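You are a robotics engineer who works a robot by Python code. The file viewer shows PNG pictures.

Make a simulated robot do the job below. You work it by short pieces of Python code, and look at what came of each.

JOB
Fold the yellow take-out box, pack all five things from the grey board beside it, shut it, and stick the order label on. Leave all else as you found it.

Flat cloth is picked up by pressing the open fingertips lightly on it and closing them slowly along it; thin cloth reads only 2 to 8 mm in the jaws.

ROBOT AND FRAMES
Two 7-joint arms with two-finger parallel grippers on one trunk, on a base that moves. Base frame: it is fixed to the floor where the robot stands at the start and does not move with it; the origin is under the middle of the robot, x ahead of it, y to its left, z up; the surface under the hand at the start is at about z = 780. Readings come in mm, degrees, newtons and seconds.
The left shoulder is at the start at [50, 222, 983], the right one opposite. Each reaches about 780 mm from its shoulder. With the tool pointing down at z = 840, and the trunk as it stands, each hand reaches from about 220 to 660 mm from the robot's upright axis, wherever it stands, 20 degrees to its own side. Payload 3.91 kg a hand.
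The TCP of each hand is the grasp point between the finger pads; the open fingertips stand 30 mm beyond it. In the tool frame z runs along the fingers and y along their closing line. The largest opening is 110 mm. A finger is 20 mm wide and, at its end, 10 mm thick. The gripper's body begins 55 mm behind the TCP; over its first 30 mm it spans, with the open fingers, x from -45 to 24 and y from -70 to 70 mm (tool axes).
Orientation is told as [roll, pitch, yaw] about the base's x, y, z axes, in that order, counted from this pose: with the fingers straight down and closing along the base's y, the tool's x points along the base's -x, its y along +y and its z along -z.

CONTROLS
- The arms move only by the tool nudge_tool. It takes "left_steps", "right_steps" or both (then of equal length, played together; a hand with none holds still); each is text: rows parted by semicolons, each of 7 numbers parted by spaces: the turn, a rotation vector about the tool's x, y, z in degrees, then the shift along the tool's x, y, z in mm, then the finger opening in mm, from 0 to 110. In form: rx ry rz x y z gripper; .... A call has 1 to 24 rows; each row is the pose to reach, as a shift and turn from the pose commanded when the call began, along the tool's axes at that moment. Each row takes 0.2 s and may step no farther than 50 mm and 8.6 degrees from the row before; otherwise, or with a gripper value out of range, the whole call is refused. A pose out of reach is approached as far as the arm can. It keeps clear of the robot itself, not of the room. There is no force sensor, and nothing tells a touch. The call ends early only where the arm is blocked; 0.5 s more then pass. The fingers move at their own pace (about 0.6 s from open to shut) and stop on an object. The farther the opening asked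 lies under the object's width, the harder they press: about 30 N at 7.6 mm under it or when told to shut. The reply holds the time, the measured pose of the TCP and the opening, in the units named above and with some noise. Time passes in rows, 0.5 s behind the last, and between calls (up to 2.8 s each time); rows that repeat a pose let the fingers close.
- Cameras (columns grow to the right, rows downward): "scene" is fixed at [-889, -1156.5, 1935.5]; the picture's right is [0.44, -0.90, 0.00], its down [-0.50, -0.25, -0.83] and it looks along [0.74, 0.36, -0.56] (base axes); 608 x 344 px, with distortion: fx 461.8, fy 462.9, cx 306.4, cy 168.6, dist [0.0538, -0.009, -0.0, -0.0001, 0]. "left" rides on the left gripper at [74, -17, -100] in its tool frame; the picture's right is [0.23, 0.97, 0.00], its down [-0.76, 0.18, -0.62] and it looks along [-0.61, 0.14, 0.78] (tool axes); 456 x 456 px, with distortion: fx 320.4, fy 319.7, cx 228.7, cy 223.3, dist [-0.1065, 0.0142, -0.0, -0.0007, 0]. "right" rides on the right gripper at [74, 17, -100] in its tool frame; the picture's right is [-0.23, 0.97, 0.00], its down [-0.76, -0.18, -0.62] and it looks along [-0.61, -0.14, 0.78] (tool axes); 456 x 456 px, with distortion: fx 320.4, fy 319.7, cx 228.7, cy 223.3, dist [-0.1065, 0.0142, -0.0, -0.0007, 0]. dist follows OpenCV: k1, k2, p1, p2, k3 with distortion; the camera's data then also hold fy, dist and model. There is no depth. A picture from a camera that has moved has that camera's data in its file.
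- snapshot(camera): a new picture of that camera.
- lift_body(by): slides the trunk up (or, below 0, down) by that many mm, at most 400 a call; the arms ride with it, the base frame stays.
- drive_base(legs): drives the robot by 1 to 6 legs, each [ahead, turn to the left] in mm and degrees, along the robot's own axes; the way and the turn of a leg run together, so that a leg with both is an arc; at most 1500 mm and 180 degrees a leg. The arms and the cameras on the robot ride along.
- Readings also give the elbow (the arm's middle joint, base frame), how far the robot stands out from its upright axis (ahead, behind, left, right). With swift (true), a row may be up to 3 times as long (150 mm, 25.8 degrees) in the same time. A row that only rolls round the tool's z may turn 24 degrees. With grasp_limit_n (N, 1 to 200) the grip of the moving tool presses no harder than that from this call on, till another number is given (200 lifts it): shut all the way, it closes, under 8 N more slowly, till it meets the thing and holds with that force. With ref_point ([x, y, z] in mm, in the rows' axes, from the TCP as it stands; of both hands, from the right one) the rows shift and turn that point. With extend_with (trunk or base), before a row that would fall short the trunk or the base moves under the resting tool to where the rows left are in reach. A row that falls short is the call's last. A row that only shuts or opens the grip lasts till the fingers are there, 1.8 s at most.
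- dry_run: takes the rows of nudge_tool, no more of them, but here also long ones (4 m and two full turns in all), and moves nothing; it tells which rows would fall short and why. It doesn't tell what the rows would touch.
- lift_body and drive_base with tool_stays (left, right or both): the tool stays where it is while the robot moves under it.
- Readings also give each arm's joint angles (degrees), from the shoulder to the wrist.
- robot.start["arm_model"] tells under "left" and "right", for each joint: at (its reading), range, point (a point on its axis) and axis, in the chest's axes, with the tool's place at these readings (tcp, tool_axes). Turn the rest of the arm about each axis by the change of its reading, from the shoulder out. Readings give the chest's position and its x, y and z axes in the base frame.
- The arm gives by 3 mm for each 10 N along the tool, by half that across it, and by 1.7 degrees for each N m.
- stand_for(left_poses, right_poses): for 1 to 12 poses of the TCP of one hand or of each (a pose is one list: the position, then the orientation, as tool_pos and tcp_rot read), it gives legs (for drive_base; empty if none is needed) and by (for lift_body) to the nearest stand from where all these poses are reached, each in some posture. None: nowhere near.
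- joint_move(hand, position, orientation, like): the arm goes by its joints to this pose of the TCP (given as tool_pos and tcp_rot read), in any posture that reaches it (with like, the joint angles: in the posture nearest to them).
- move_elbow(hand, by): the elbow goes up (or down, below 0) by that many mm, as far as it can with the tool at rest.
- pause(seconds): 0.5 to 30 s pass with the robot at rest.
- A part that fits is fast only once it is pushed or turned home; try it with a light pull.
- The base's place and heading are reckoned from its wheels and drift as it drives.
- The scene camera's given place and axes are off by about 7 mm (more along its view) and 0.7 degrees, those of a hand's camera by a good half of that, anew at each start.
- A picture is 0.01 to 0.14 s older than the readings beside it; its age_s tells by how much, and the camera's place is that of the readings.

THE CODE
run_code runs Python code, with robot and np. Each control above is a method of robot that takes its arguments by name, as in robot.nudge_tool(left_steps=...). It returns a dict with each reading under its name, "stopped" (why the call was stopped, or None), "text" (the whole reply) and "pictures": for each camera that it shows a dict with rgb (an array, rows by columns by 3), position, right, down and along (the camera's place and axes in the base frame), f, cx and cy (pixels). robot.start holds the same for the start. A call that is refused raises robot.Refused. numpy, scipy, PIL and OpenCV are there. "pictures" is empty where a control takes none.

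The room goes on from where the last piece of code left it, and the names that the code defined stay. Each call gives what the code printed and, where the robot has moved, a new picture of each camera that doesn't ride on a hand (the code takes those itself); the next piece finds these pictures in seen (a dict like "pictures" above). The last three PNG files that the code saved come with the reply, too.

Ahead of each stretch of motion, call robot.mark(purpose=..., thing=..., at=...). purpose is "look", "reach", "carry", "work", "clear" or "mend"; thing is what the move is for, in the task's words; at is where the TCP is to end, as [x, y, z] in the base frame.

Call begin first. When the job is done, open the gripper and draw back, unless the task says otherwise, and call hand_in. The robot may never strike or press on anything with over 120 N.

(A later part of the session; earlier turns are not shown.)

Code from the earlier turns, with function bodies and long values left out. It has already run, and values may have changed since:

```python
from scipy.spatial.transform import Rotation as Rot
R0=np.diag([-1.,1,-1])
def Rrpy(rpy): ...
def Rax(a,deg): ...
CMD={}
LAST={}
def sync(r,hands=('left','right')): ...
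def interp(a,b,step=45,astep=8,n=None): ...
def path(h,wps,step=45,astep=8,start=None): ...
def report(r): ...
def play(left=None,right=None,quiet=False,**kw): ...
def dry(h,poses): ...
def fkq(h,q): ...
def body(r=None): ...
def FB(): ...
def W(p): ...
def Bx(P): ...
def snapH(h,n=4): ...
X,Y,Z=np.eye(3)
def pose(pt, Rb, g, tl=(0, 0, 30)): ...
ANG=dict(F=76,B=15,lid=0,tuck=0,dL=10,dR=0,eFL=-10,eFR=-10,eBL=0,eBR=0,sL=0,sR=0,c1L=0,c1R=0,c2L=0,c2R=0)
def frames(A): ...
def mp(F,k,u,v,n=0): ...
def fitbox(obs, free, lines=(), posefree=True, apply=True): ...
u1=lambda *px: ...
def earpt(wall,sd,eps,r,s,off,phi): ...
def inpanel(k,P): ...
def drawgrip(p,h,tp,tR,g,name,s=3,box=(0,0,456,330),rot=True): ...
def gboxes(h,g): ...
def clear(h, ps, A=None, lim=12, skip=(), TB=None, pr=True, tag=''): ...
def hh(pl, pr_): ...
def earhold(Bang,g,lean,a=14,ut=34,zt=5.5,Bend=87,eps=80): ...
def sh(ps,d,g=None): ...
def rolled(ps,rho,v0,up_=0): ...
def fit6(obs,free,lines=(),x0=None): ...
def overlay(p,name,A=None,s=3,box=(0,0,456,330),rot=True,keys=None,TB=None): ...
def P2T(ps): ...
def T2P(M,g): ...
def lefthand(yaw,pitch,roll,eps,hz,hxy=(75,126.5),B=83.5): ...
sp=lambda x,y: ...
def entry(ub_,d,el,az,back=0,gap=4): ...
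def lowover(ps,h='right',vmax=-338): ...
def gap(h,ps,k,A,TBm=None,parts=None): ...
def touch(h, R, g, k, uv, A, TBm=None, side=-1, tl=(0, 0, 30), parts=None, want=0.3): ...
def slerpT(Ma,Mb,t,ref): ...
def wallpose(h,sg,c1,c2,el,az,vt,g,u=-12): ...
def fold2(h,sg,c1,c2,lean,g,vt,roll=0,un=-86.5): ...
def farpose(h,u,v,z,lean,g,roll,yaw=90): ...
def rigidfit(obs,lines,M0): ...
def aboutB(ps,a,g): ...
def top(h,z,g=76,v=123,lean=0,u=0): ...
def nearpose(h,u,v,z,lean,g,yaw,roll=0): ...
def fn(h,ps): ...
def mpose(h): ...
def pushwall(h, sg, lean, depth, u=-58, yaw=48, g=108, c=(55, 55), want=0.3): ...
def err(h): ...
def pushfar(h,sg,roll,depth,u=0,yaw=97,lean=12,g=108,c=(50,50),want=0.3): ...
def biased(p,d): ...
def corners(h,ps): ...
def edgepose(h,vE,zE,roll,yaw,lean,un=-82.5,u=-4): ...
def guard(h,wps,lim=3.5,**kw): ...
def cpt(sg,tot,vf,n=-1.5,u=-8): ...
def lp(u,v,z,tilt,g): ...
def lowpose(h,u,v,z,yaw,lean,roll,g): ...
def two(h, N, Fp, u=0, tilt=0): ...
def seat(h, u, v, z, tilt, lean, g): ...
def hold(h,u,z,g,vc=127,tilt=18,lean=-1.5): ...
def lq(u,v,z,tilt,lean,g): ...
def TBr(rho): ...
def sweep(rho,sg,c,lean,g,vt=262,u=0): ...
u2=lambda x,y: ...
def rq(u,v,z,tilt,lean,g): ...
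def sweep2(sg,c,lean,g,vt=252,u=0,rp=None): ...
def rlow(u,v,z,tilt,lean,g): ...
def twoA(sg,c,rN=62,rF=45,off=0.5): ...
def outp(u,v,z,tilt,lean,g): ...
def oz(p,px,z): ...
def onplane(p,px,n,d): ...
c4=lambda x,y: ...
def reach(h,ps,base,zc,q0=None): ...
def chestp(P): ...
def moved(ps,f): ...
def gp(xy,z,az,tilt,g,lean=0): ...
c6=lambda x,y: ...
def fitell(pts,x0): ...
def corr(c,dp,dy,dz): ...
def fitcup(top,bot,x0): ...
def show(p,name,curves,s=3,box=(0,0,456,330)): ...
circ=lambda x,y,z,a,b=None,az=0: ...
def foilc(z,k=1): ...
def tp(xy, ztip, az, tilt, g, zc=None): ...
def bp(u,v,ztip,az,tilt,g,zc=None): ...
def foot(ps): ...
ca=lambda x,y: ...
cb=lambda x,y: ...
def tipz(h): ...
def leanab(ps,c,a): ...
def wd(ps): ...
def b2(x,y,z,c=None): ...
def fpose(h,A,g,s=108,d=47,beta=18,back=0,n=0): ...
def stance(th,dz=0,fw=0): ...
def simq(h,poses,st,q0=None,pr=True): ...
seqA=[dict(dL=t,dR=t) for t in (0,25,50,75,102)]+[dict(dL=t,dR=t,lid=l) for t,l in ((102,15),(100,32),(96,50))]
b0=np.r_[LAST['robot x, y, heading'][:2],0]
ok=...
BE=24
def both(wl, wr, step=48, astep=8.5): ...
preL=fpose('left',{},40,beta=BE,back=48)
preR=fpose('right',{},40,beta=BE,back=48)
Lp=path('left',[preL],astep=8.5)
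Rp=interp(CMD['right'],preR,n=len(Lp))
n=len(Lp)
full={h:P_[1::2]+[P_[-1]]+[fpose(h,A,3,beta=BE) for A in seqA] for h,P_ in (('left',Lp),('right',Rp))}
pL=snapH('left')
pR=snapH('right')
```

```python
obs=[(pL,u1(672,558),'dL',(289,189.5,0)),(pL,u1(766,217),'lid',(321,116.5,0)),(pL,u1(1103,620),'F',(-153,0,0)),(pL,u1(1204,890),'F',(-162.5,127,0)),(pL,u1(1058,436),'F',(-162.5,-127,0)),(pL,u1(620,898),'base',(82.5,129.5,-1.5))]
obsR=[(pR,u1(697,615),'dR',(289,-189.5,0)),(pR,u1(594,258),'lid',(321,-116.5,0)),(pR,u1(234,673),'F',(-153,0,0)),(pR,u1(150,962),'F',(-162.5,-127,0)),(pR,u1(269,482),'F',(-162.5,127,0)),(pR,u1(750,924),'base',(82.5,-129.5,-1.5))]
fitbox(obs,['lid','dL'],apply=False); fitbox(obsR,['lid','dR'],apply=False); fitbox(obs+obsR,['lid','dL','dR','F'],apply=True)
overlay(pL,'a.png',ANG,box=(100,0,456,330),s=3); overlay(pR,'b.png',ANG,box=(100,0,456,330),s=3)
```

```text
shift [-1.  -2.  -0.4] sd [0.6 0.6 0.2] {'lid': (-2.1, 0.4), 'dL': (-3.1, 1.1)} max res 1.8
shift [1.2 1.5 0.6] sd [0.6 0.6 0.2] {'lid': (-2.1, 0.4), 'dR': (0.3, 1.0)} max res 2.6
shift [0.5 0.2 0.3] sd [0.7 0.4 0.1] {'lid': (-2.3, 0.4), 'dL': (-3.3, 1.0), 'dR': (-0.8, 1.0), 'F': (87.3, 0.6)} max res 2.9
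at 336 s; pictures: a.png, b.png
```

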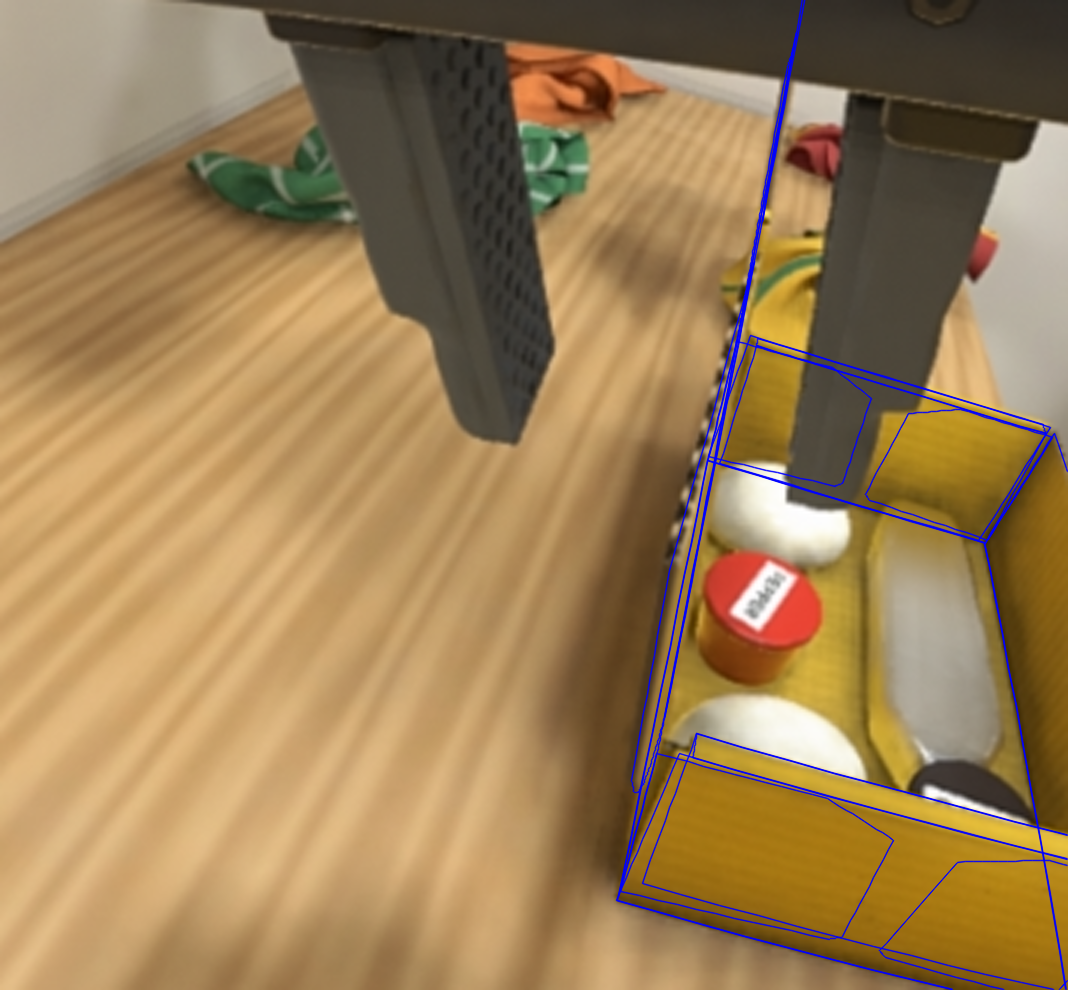

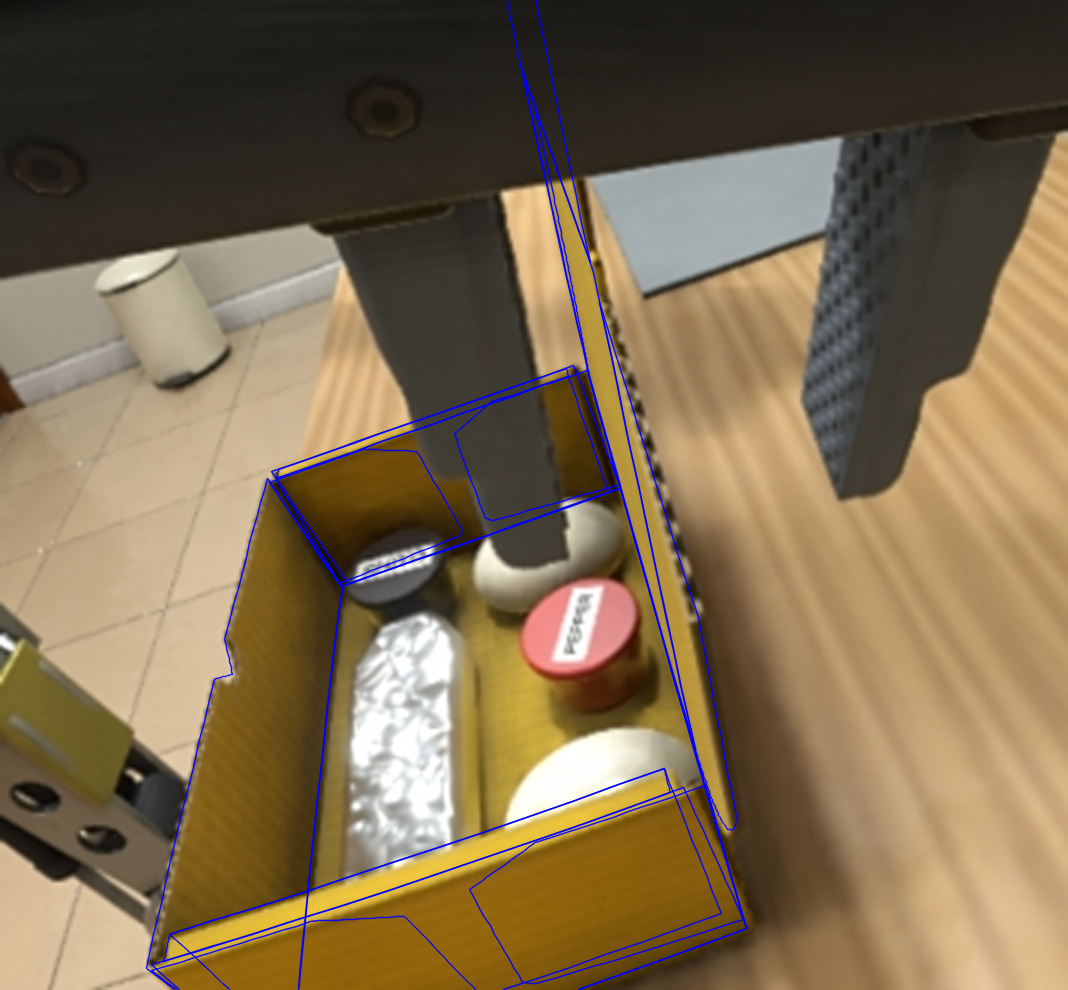

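```python
OFF={'left':np.array([-0.5,-1.5,0]),'right':np.array([0.7,1.5,0])}
def fp(h,A,g,**k): return sh(fpose(h,A,g,**dict(dict(beta=BE),**k)),OFF[h])
A0=dict(dL=-2,dR=0)
robot.mark(purpose='reach',thing="lid's side flaps",at=list(fp('left',A0,0)[0].round()))
r=play(left=[fp('left',A0,30,back=24),fp('left',A0,20)],right=[fp('right',A0,30,back=24),fp('right',A0,20)],quiet=True); print(err('left').round(1),err('right').round(1))
r=play(left=[fp('left',A0,0)],right=[fp('right',A0,0)],quiet=True,grasp_limit_n=28); print(err('left').round(1),err('right').round(1),LAST['left_opening'],LAST['right_opening'])
def flaps(seq,**k):
    L=[fp('left',A,0,**k) for A in seq]; R=[fp('right',A,0,**k) for A in seq]
    r=play(left=L,right=R,quiet=True); print(seq[-1],err('left').round(1),err('right').round(1),LAST['left_opening'],LAST['right_opening'],[round(float(np.degrees(Rot.from_matrix(CMD[h][1].T@Rrpy(LAST[h+'_tcp_rot'])).magnitude())),1) for h in ('left','right')]); return r
if min(LAST['left_opening'],LAST['right_opening'])>0.6:
    robot.mark(purpose='work',thing="fold the lid's side flaps in",at=list(fp('left',dict(dL=101),0)[0].round()))
    flaps([dict(dL=t,dR=t) for t in np.arange(6,55,8)])
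pL=snapH('left'); pR=snapH('right'); A=dict(ANG,dL=54,dR=54); overlay(pL,'a.png',A,box=(0,0,456,330),s=3); overlay(pR,'b.png',A,box=(0,0,456,330),s=3)
```

```text
[ 0.7  1.8 -0. ] [ 0.6 -0.9 -0.5]
[0.4 1.1 0.7] [ 0.8 -1.  -0.4] 2.1 2.3
{'dL': np.int64(54), 'dR': np.int64(54)} [ 0.3  2.4 -0.3] [ 0.4 -1.7  0.1] 2.1 2.3 [0.3, 0.5]
at 340 s; pictures: scene, a.png, b.png
```

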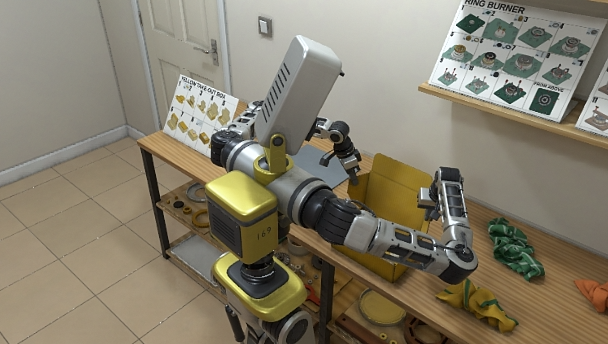

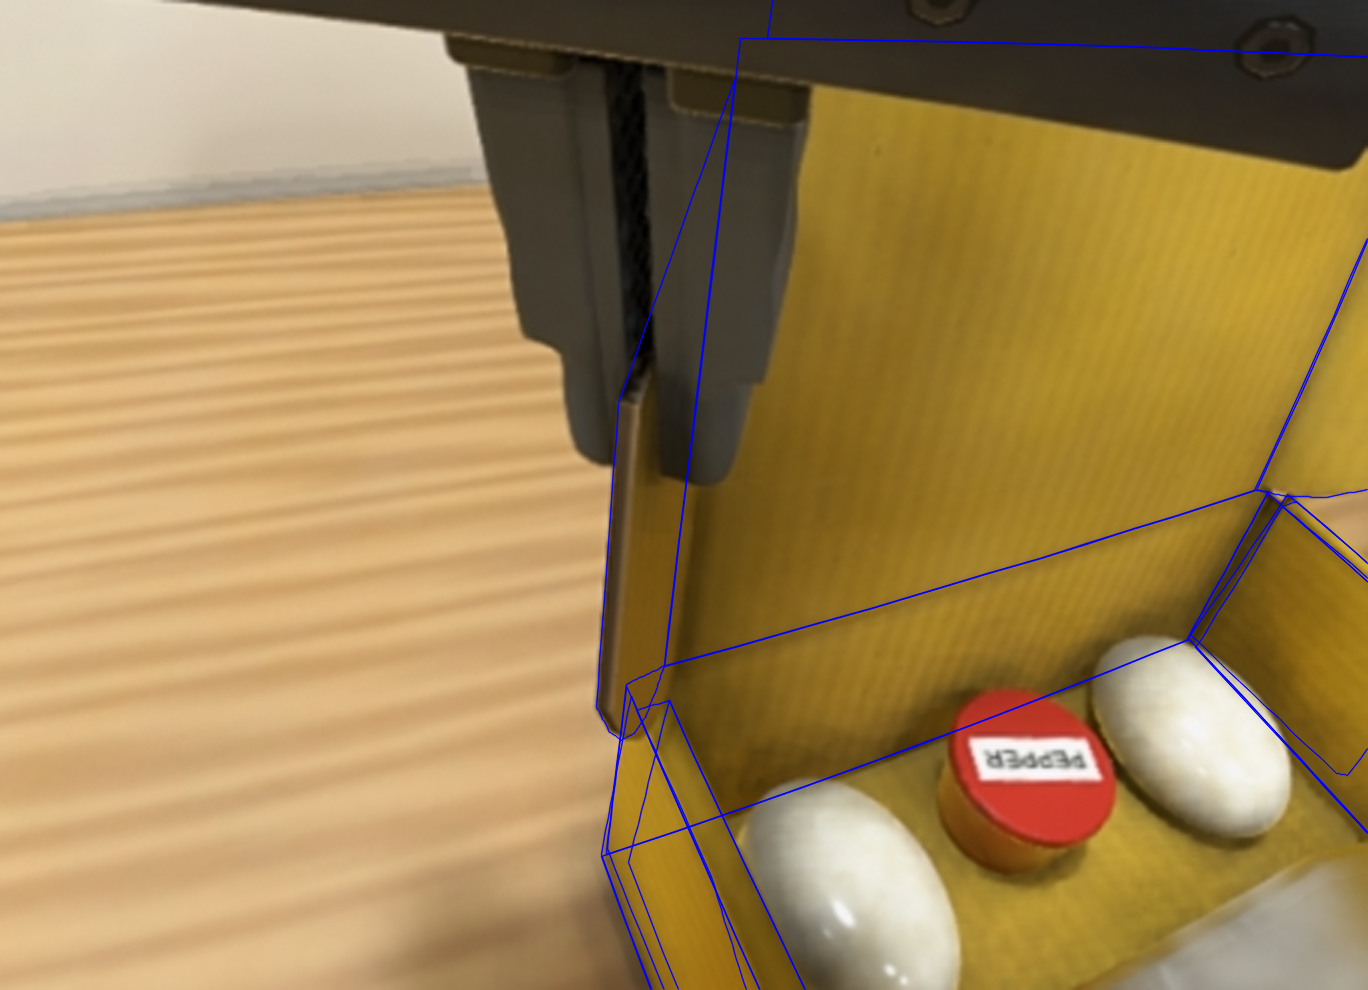

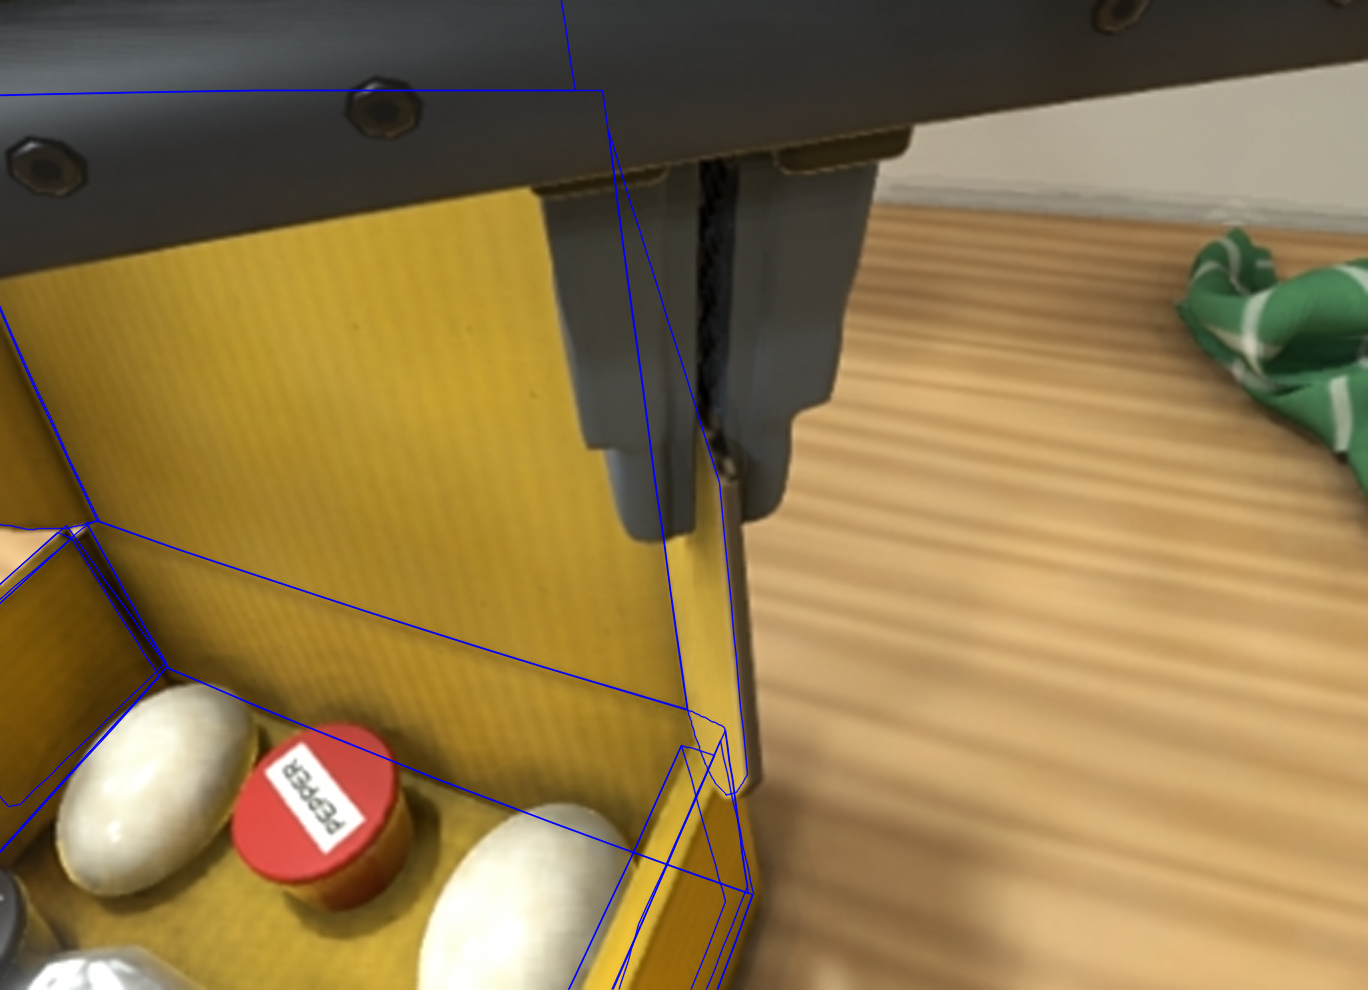

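```python
flaps([dict(dL=t,dR=t) for t in (62,70,78,86,94,101)])
pL=snapH('left'); pR=snapH('right'); A=dict(ANG,dL=101,dR=101); overlay(pL,'a.png',A,box=(0,0,456,330),s=3); overlay(pR,'b.png',A,box=(0,0,456,330),s=3)
seqP=[dict(dL=t,dR=t,lid=l) for t,l in ((101,5),(101,12),(100,19),(100,26),(99,33),(98,40),(97,46),(96,52))]
for h in ('left','right'):
    dry(h,[fp(h,A,0) for A in seqP]); clear(h,fp(h,seqP[-1],14),seqP[-1],lim=20,skip=('dL','dR'))
```

```text
{'dL': 101, 'dR': 101} [ 0.5  2.  -1.1] [ 0.5 -2.   0.2] 2.1 2.3 [0.3, 0.6]
every row is in reach
 
every row is in reach
at 342 s; pictures: scene, a.png, b.png
```

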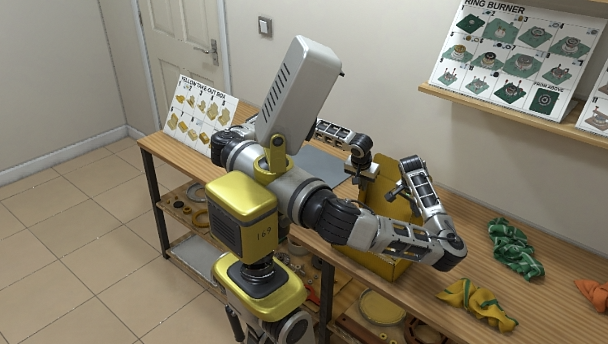

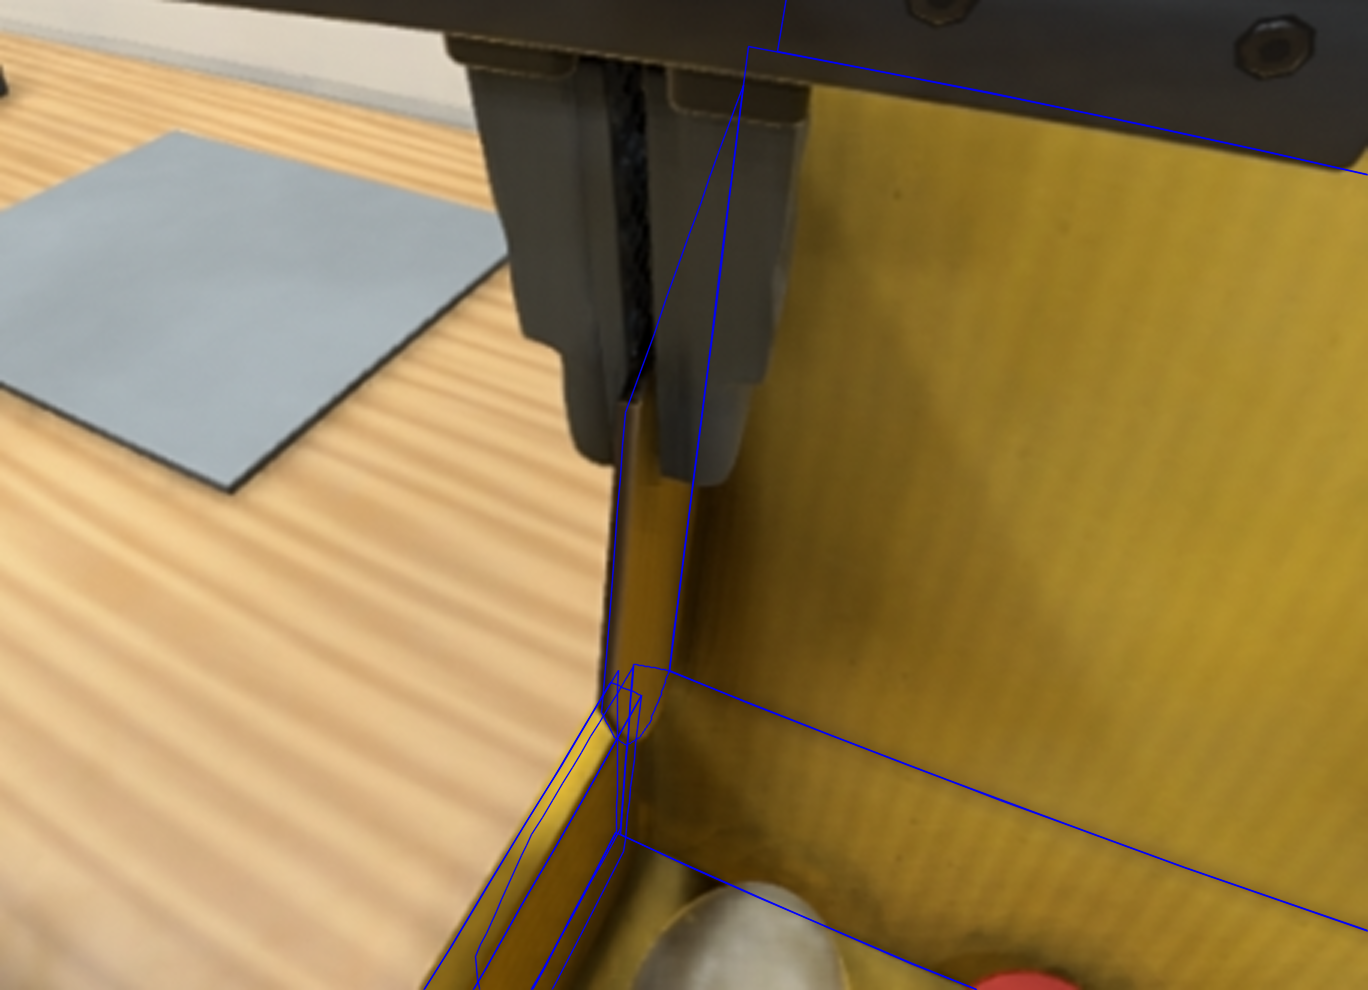

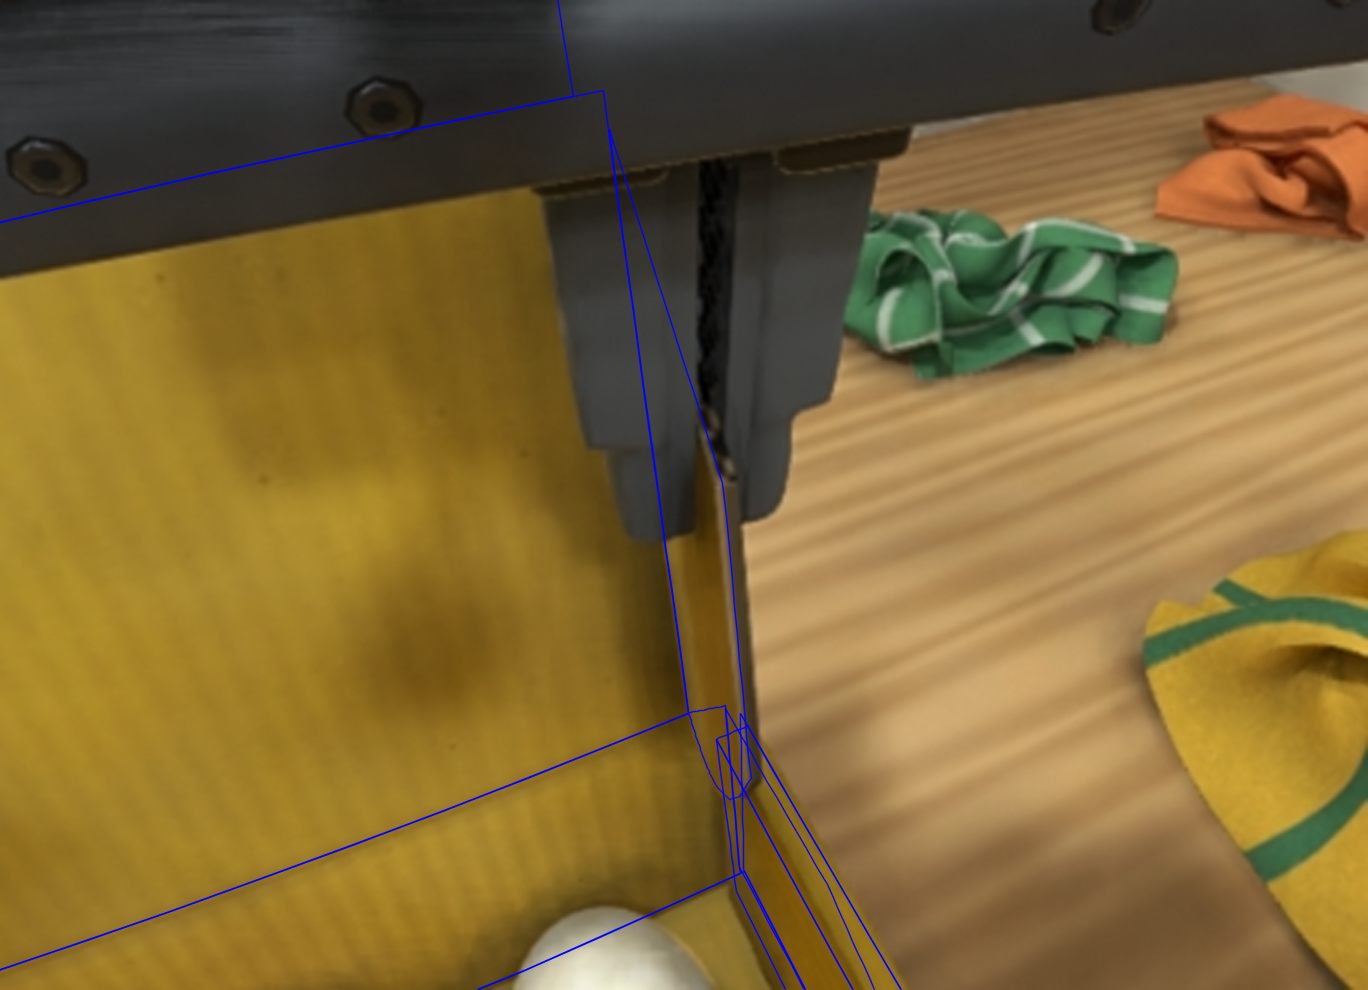

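```python
robot.mark(purpose='work',thing="tip the lid forward with its side flaps inside",at=list(fp('left',seqP[-1],0)[0].round()))
flaps(seqP[:4])
ok=max(np.abs(err('left')).max(),np.abs(err('right')).max())<4
A=dict(ANG,**seqP[3])
if ok: flaps(seqP[4:]); A=dict(ANG,**seqP[-1])
pL=snapH('left'); pR=snapH('right'); overlay(pL,'a.png',A,box=(0,0,456,330),s=3); overlay(pR,'b.png',A,box=(0,0,456,330),s=3); report(LAST)
```

```text
{'dL': 100, 'dR': 100, 'lid': 26} [-0.8  2.2  0.7] [ 0.7 -1.6  0.5] 2.1 2.3 [0.4, 0.7]
{'dL': 96, 'dR': 96, 'lid': 52} [-1.4  2.1 -1.3] [ 1.9 -1.5  1.9] 2.1 2.3 [0.6, 0.9]
left [282.9, -737.7, 910.7] [-14.5, -71.1, 2.6] open 2.1 err [-0.7  2.4 -1.3] 0.6 q [75.1, -3.0, -136.4, 111.5, 10.8, -115.6, 147.9] elb [305.5, -575.6, 1137.3]
right [227.8, -952.0, 913.9] [14.5, -71.6, -33.4] open 2.3 err [ 1.4 -1.9  1.9] 0.9 q [22.1, 55.5, -79.7, 125.8, -44.5, -69.4, 103.9] elb [-111.9, -1110.0, 1058.2]
t 344.4 stopped None chest [-72.4, -641.5, 1227.4] base [-74.1, -638.8, -20.2]
at 344 s; pictures: scene, a.png, b.png
```

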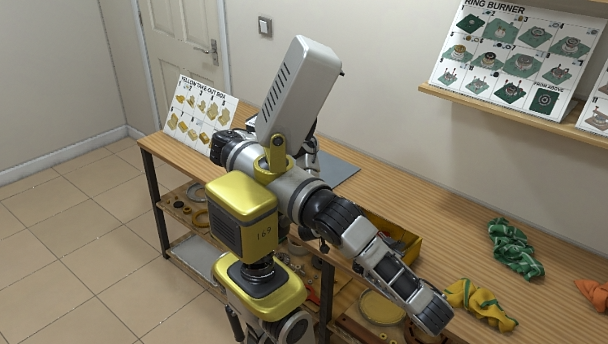

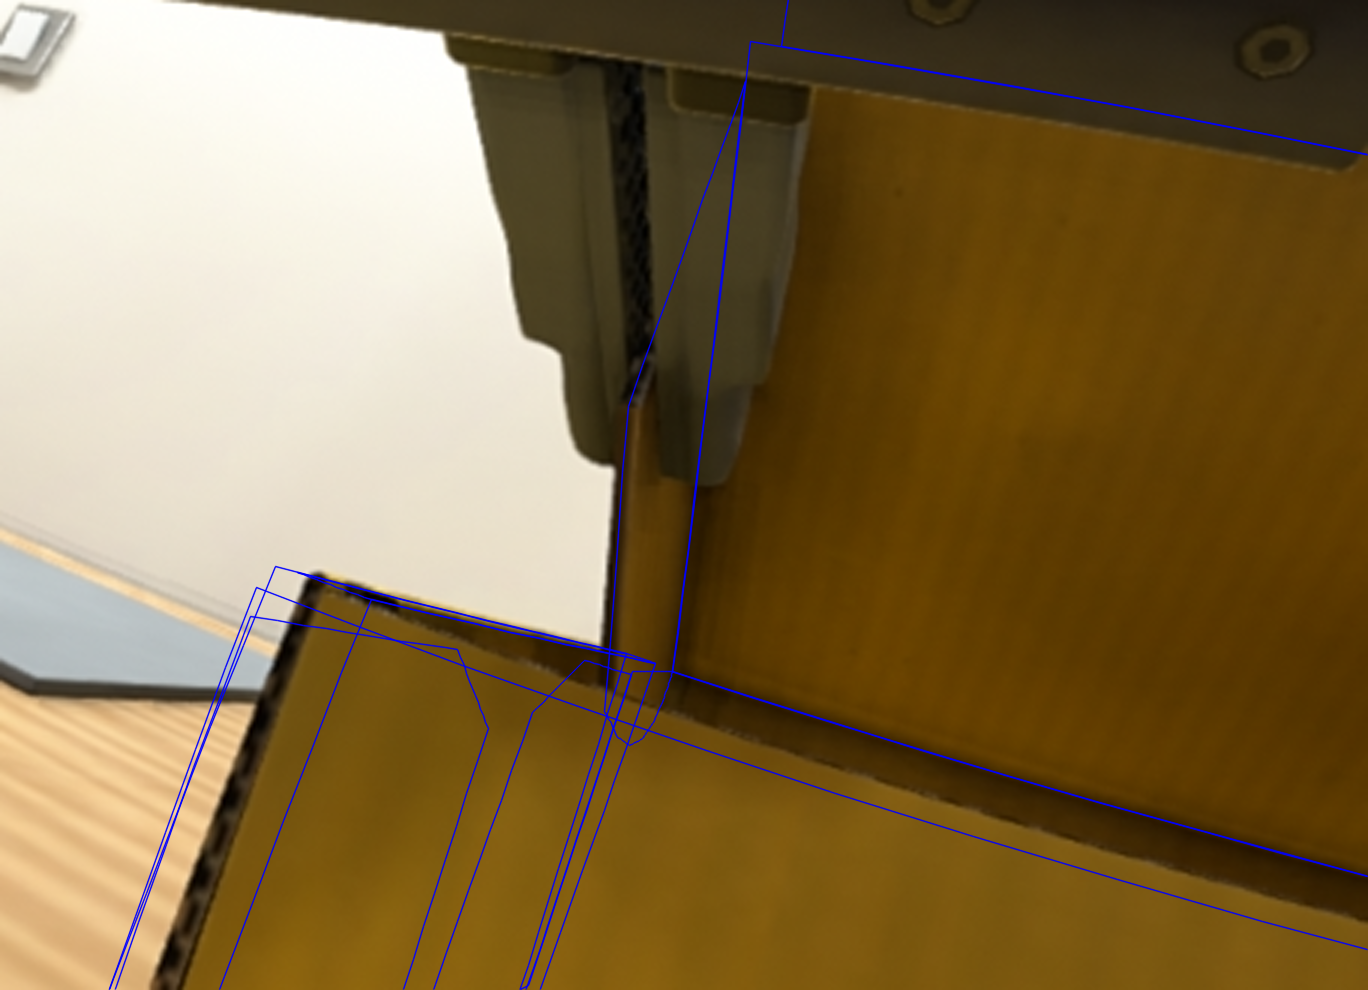

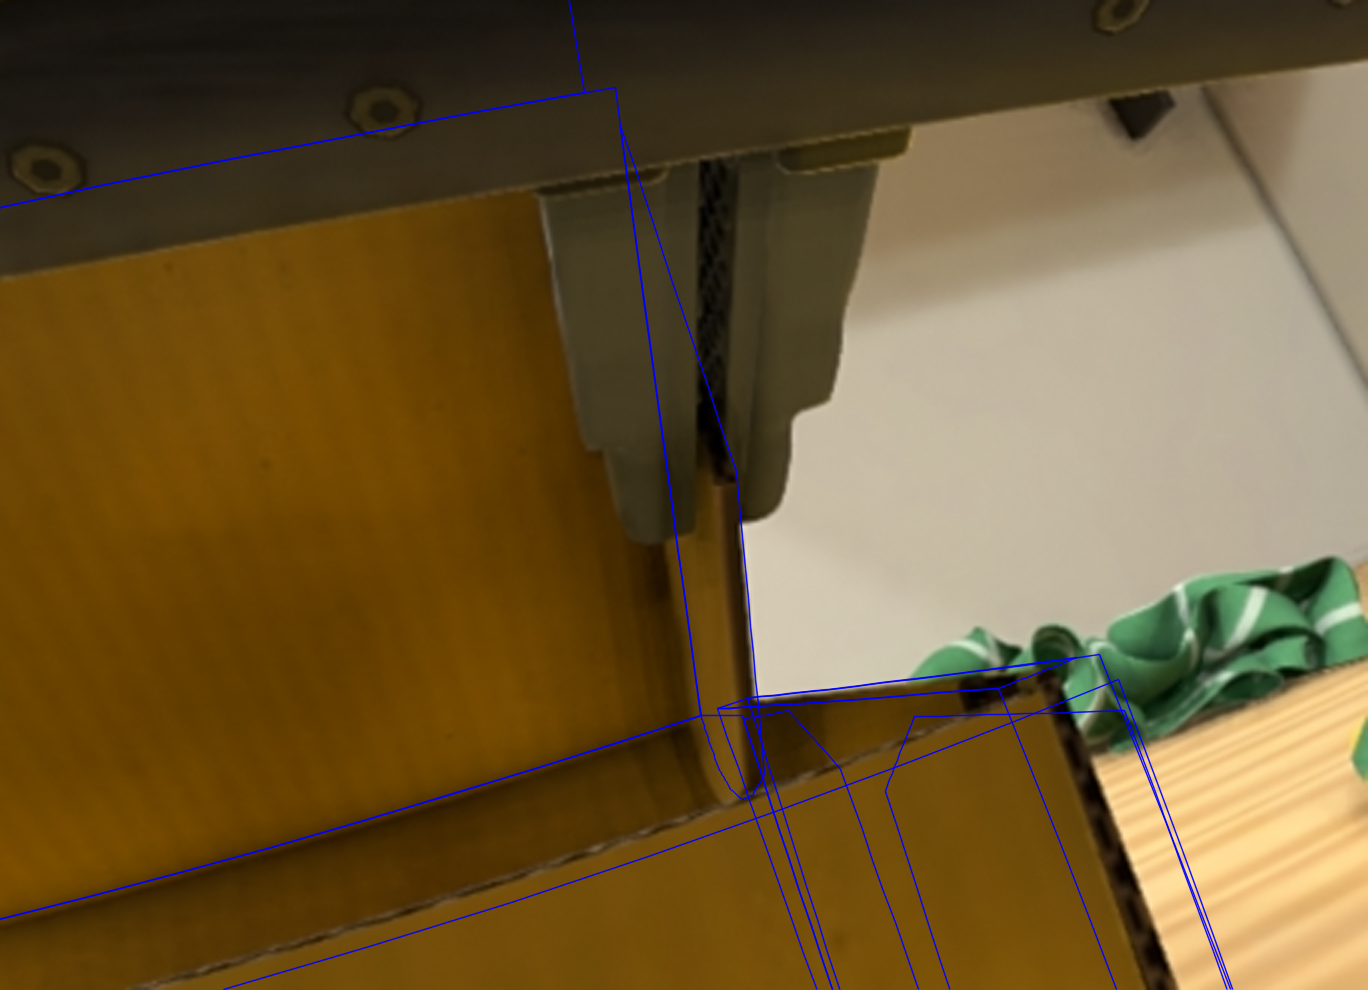

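```python
ANG.update(lid=52,dL=89,dR=89)
def vpose(phi,th,r,lam,g=80,v=0,tau=12,lift=0):
    # right hand: the front finger's tip lies on the tuck's outer face, r from its crease
    A=dict(ANG,lid=phi+90-ANG['B'],tuck=th); F=frames(A)
    C=mp(F,'tuck',321+r,v,-1.5); nrm=-F['tuck'][:3,2]
    R=Rax(Y,-lam)@Rax(Z,90)@Rax(Y,-tau)@R0; f=1 if R[0,1]<0 else -1
    cs=np.array([[x,f*(g/2+y),z] for x in (-9,9) for y,z in ((0,32),(6,32),(10,28))])@R.T
    inner=R@np.array([0,f*g/2,32]); p=C-inner; p=p-nrm*((p+cs-C)@nrm).min()+nrm*lift
    ca=p+np.array([[x,-f*g/2,32] for x in (-9,9)])@R.T
    gapA=((ca-mp(F,'lid',250,0,-1.5))@(-F['lid'][:3,2])).min()
    return [W(p),FB()@R,g],A,gapA
from scipy.optimize import brentq
plan=[(47,0,62,6),(47,15,62,6),(47,30,62,7),(47,45,62,8),(48,60,61,9),(50,75,60,10),(53,88,58,None),(57,97,56,None),(61,101,53,None),(65,101,50,None),(69,97,47,None),(72,94,42,None)]
VP=[]
for phi,th,r_,lam in plan:
    if lam is None: lam=brentq(lambda l:vpose(phi,th,r_,l)[2],-20,50)
    ps,A,ga=vpose(phi,th,r_,lam); VP.append(ps); tip=mp(frames(A),'tuck',396,0,-1.5)
    print(phi,th,r_,'lam',round(lam,1),'gapA',round(ga,1),'tuck tip',tip[[0,2]].round(),'TCP',Bx(ps[0]).round(),clear('right',ps,A,lim=8,pr=False))
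print('F top inner',mp(frames(ANG),'F',-162.5,50,1.5).round(1),'B top outer',mp(frames(ANG),'B',164,50,-1.5).round(1))
def brace(du=0,dz=0,v=35,z=70,tau=33,lam=-8):
    R=Rax(Y,-lam)@Rax(Z,-90)@Rax(Y,-tau)@R0; return pose((99.5+du,v,z+dz),R,0)
BR=brace(); clear('left',BR,lim=15); print([hh(BR,p) for p in VP[::3]+VP[-1:]])
st=body(); simq('left',[BR],st); simq('right',VP[::2],st)
```

```text
47 0 62 lam 6 gapA 65.4 tuck tip [-81. 243.] TCP [-30.  -7. 274.] ['tuck:tip++1']
47 15 62 lam 6 gapA 47.8 tuck tip [-92. 227.] TCP [-42.  -7. 261.] ['tuck:tip++0']
47 30 62 lam 7 gapA 32.2 tuck tip [-99. 209.] TCP [-50.  -7. 246.] ['tuck:tip++1']
47 45 62 lam 8 gapA 18.5 tuck tip [-102.  190.] TCP [-54.  -7. 229.] ['tuck:tip++2']
48 60 61 lam 9 gapA 8.3 tuck tip [-100.  167.] TCP [-53.  -7. 210.] ['tuck:tip++2']
50 75 60 lam 10 gapA 1.5 tuck tip [-94. 143.] TCP [-49.  -7. 191.] ['lid:tip-+3', 'tuck:tip++2']
53 88 58 lam 12.2 gapA 0.0 tuck tip [-86. 121.] TCP [-44.  -7. 174.] ['lid:tip-+2', 'tuck:tip++2']
57 97 56 lam 14.2 gapA 0.0 tuck tip [-78. 102.] TCP [-39.  -7. 160.] ['lid:tip-+2', 'tuck:tip++2']
61 101 53 lam 14.8 gapA -0.0 tuck tip [-74.  89.] TCP [-37.  -7. 151.] ['lid:tip-+2', 'tuck:tip++1']
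65 101 50 lam 16.0 gapA -0.0 tuck tip [-74.  78.] TCP [-39.  -7. 143.] ['lid:tip-+2', 'tuck:tip++2']
69 97 47 lam 17.6 gapA 0.0 tuck tip [-78.  68.] TCP [-44.  -7. 137.] ['lid:tip-+2', 'tuck:tip++1']
72 94 42 lam 16.3 gapA 0.0 tuck tip [-81.  60.] TCP [-44.  -7. 133.] ['F:tip++6', 'lid:tip-+2', 'tuck:tip++1']
F top inner [-83.7  50.   82.5] B top outer [89.6 50.  83.6]
 B:tip++11,fin++12,tip-+1,fin--1 lid:tip++12,fin++12,tip-+2,fin--1,body+12
[(79, 'left.body2', 'right.tip-'), (75, 'right.tip-', 'left.body'), (58, 'right.tip-', 'left.body'), (58, 'left.body', 'right.fin-'), (65, 'left.body', 'right.fin-')]
left 0 [ 45.  -4. -24.  51.  47. -86. -61.] err 0.0 0.0 w 545 elb [-136.  278.  250.]
right 0 [  54.   26.  -45.  115.   68. -112.  -26.] err 0.0 0.0 w 347 elb [-170. -254.  298.]
right 1 [  48.   28.  -46.  121.   63. -110.  -26.] err 0.0 0.0 w 324 elb [-190. -261.  278.]
right 2 [  43.   30.  -48.  122.   57. -105.  -28.] err 0.0 0.0 w 319 elb [-211. -268.  261.]
right 3 [ 38.  31. -50. 120.  49. -98. -32.] err 0.0 0.0 w 327 elb [-228. -271.  249.]
right 4 [ 35.  32. -51. 119.  44. -93. -34.] err 0.0 0.0 w 334 elb [-240. -272.  240.]
right 5 [ 32.  33. -52. 120.  39. -89. -34.] err 0.0 0.0 w 326 elb [-254. -276.  234.]
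at 344 s; pictures: none, as the robot has not moved
```

```python
Ar=dict(dL=90.5,dR=90.5,lid=52)
robot.mark(purpose='clear',thing="lid's side flaps",at=list(fp('left',Ar,18,back=42)[0].round()))
r=play(left=[fp('left',dict(Ar,dL=93),10),fp('left',Ar,18)],right=[fp('right',dict(Ar,dR=93),10),fp('right',Ar,18)],quiet=True,grasp_limit_n=200)
print(err('left').round(1),err('right').round(1),LAST['left_opening'],LAST['right_opening'])
pL=snapH('left'); pR=snapH('right'); overlay(pL,'a.png',ANG,box=(0,0,456,330),s=3); overlay(pR,'b.png',ANG,box=(0,0,456,330),s=3)
```

```text
[-1.1  0.2 -1.4] [ 0.6 -0.9 -1.1] 17.8 17.8
at 345 s; pictures: scene, a.png, b.png
```

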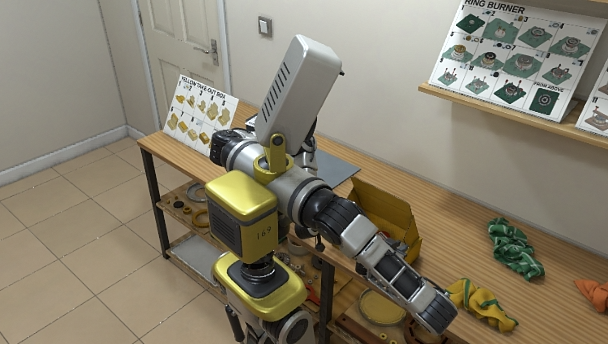

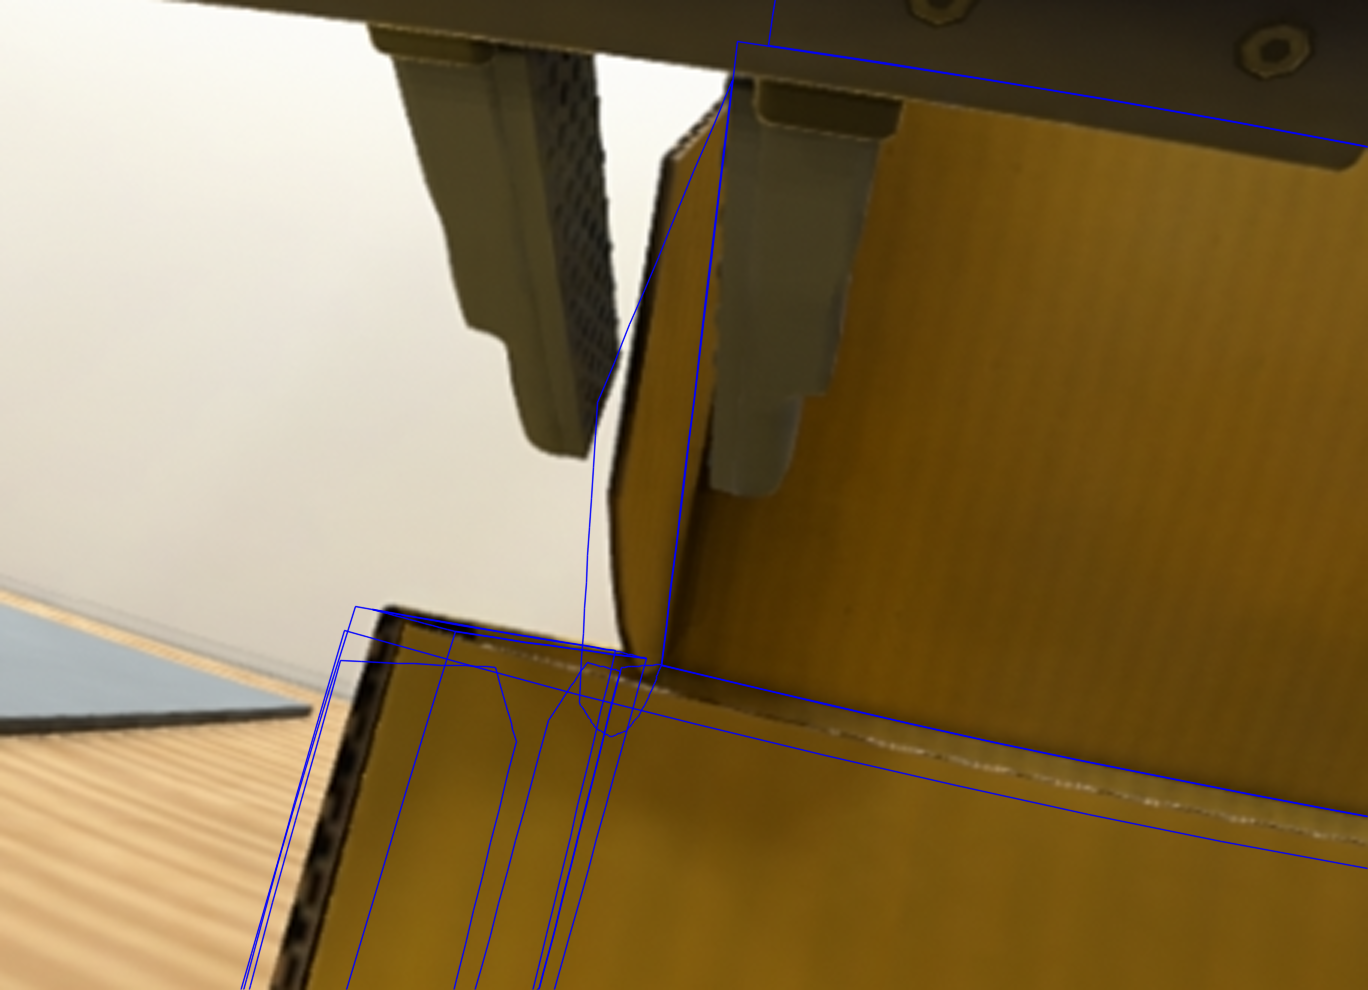

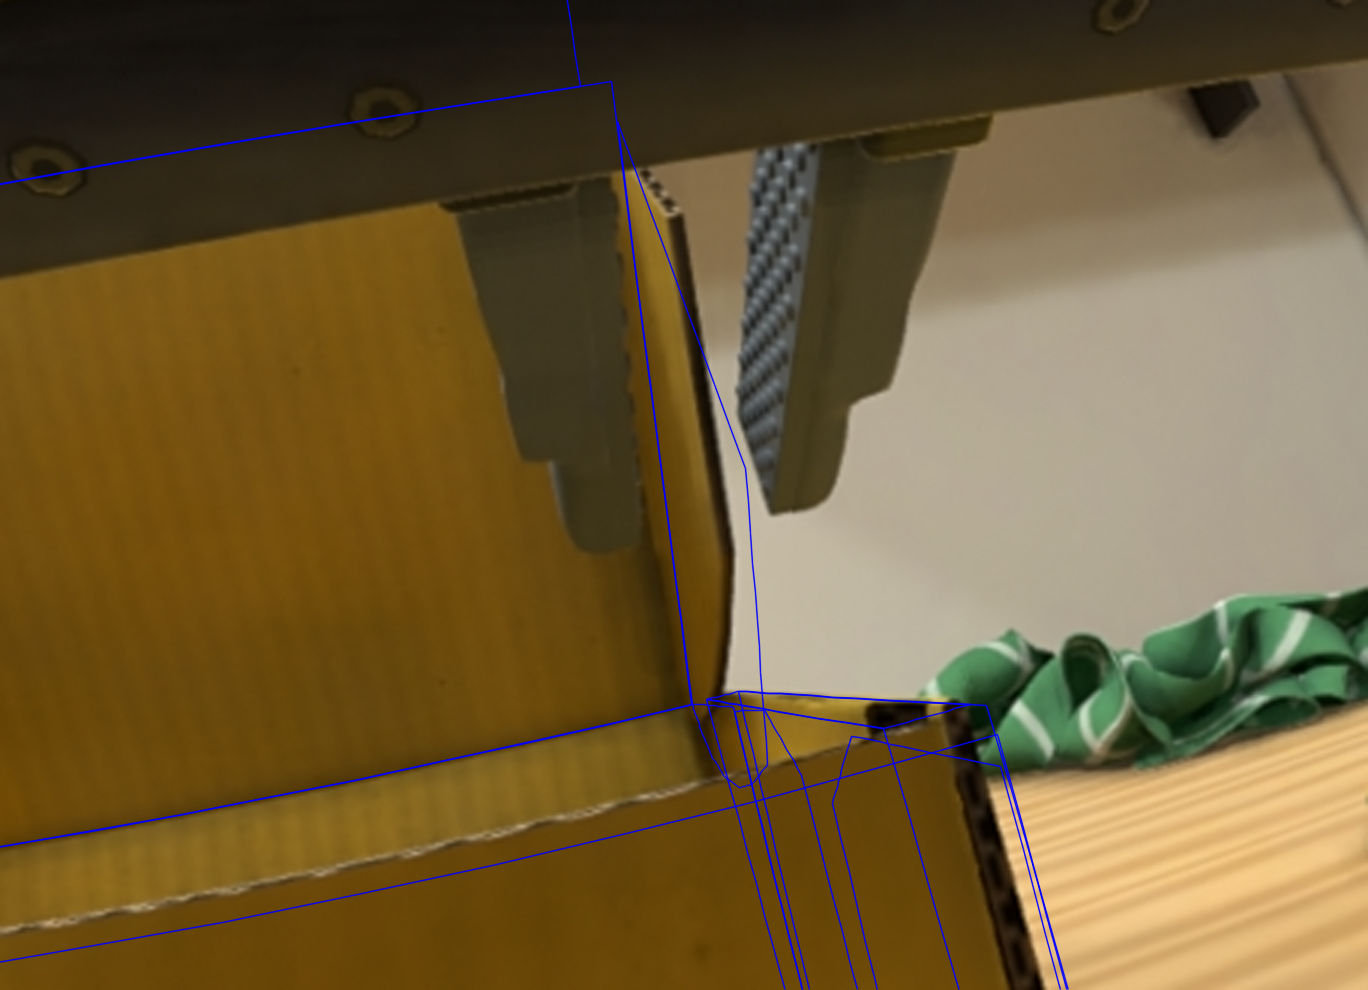

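```python
obs=[(pL,u1(670,159),'dL',(289,189.5,0)),(pL,u1(614,492),'dL',(233,189.5,0)),(pR,u1(678,213),'dR',(289,-189.5,0)),(pR,u1(729,550),'dR',(233,-189.5,0))]
fitbox(obs[:2],['lid','dL'],posefree=False,apply=False); fitbox(obs[2:],['lid','dR'],posefree=False,apply=False)
fitbox(obs,['lid','dL','dR'],posefree=False,apply=True)
overlay(pL,'a.png',ANG,box=(100,0,400,330),s=3); overlay(pR,'b.png',ANG,box=(50,0,350,330),s=3)
```

```text
shift [-0.  0.  0.] sd [0. 0. 0.] {'lid': (32.5, 0.5), 'dL': (86.4, 0.6)} max res 0.2
shift [0. 0. 0.] sd [0. 0. 0.] {'lid': (33.0, 0.5), 'dR': (86.9, 0.6)} max res 0.2
shift [-0. -0.  0.] sd [0. 0. 0.] {'lid': (32.8, 0.3), 'dL': (86.4, 0.6), 'dR': (86.8, 0.6)} max res 0.5
at 345 s; pictures: a.png, b.png
```

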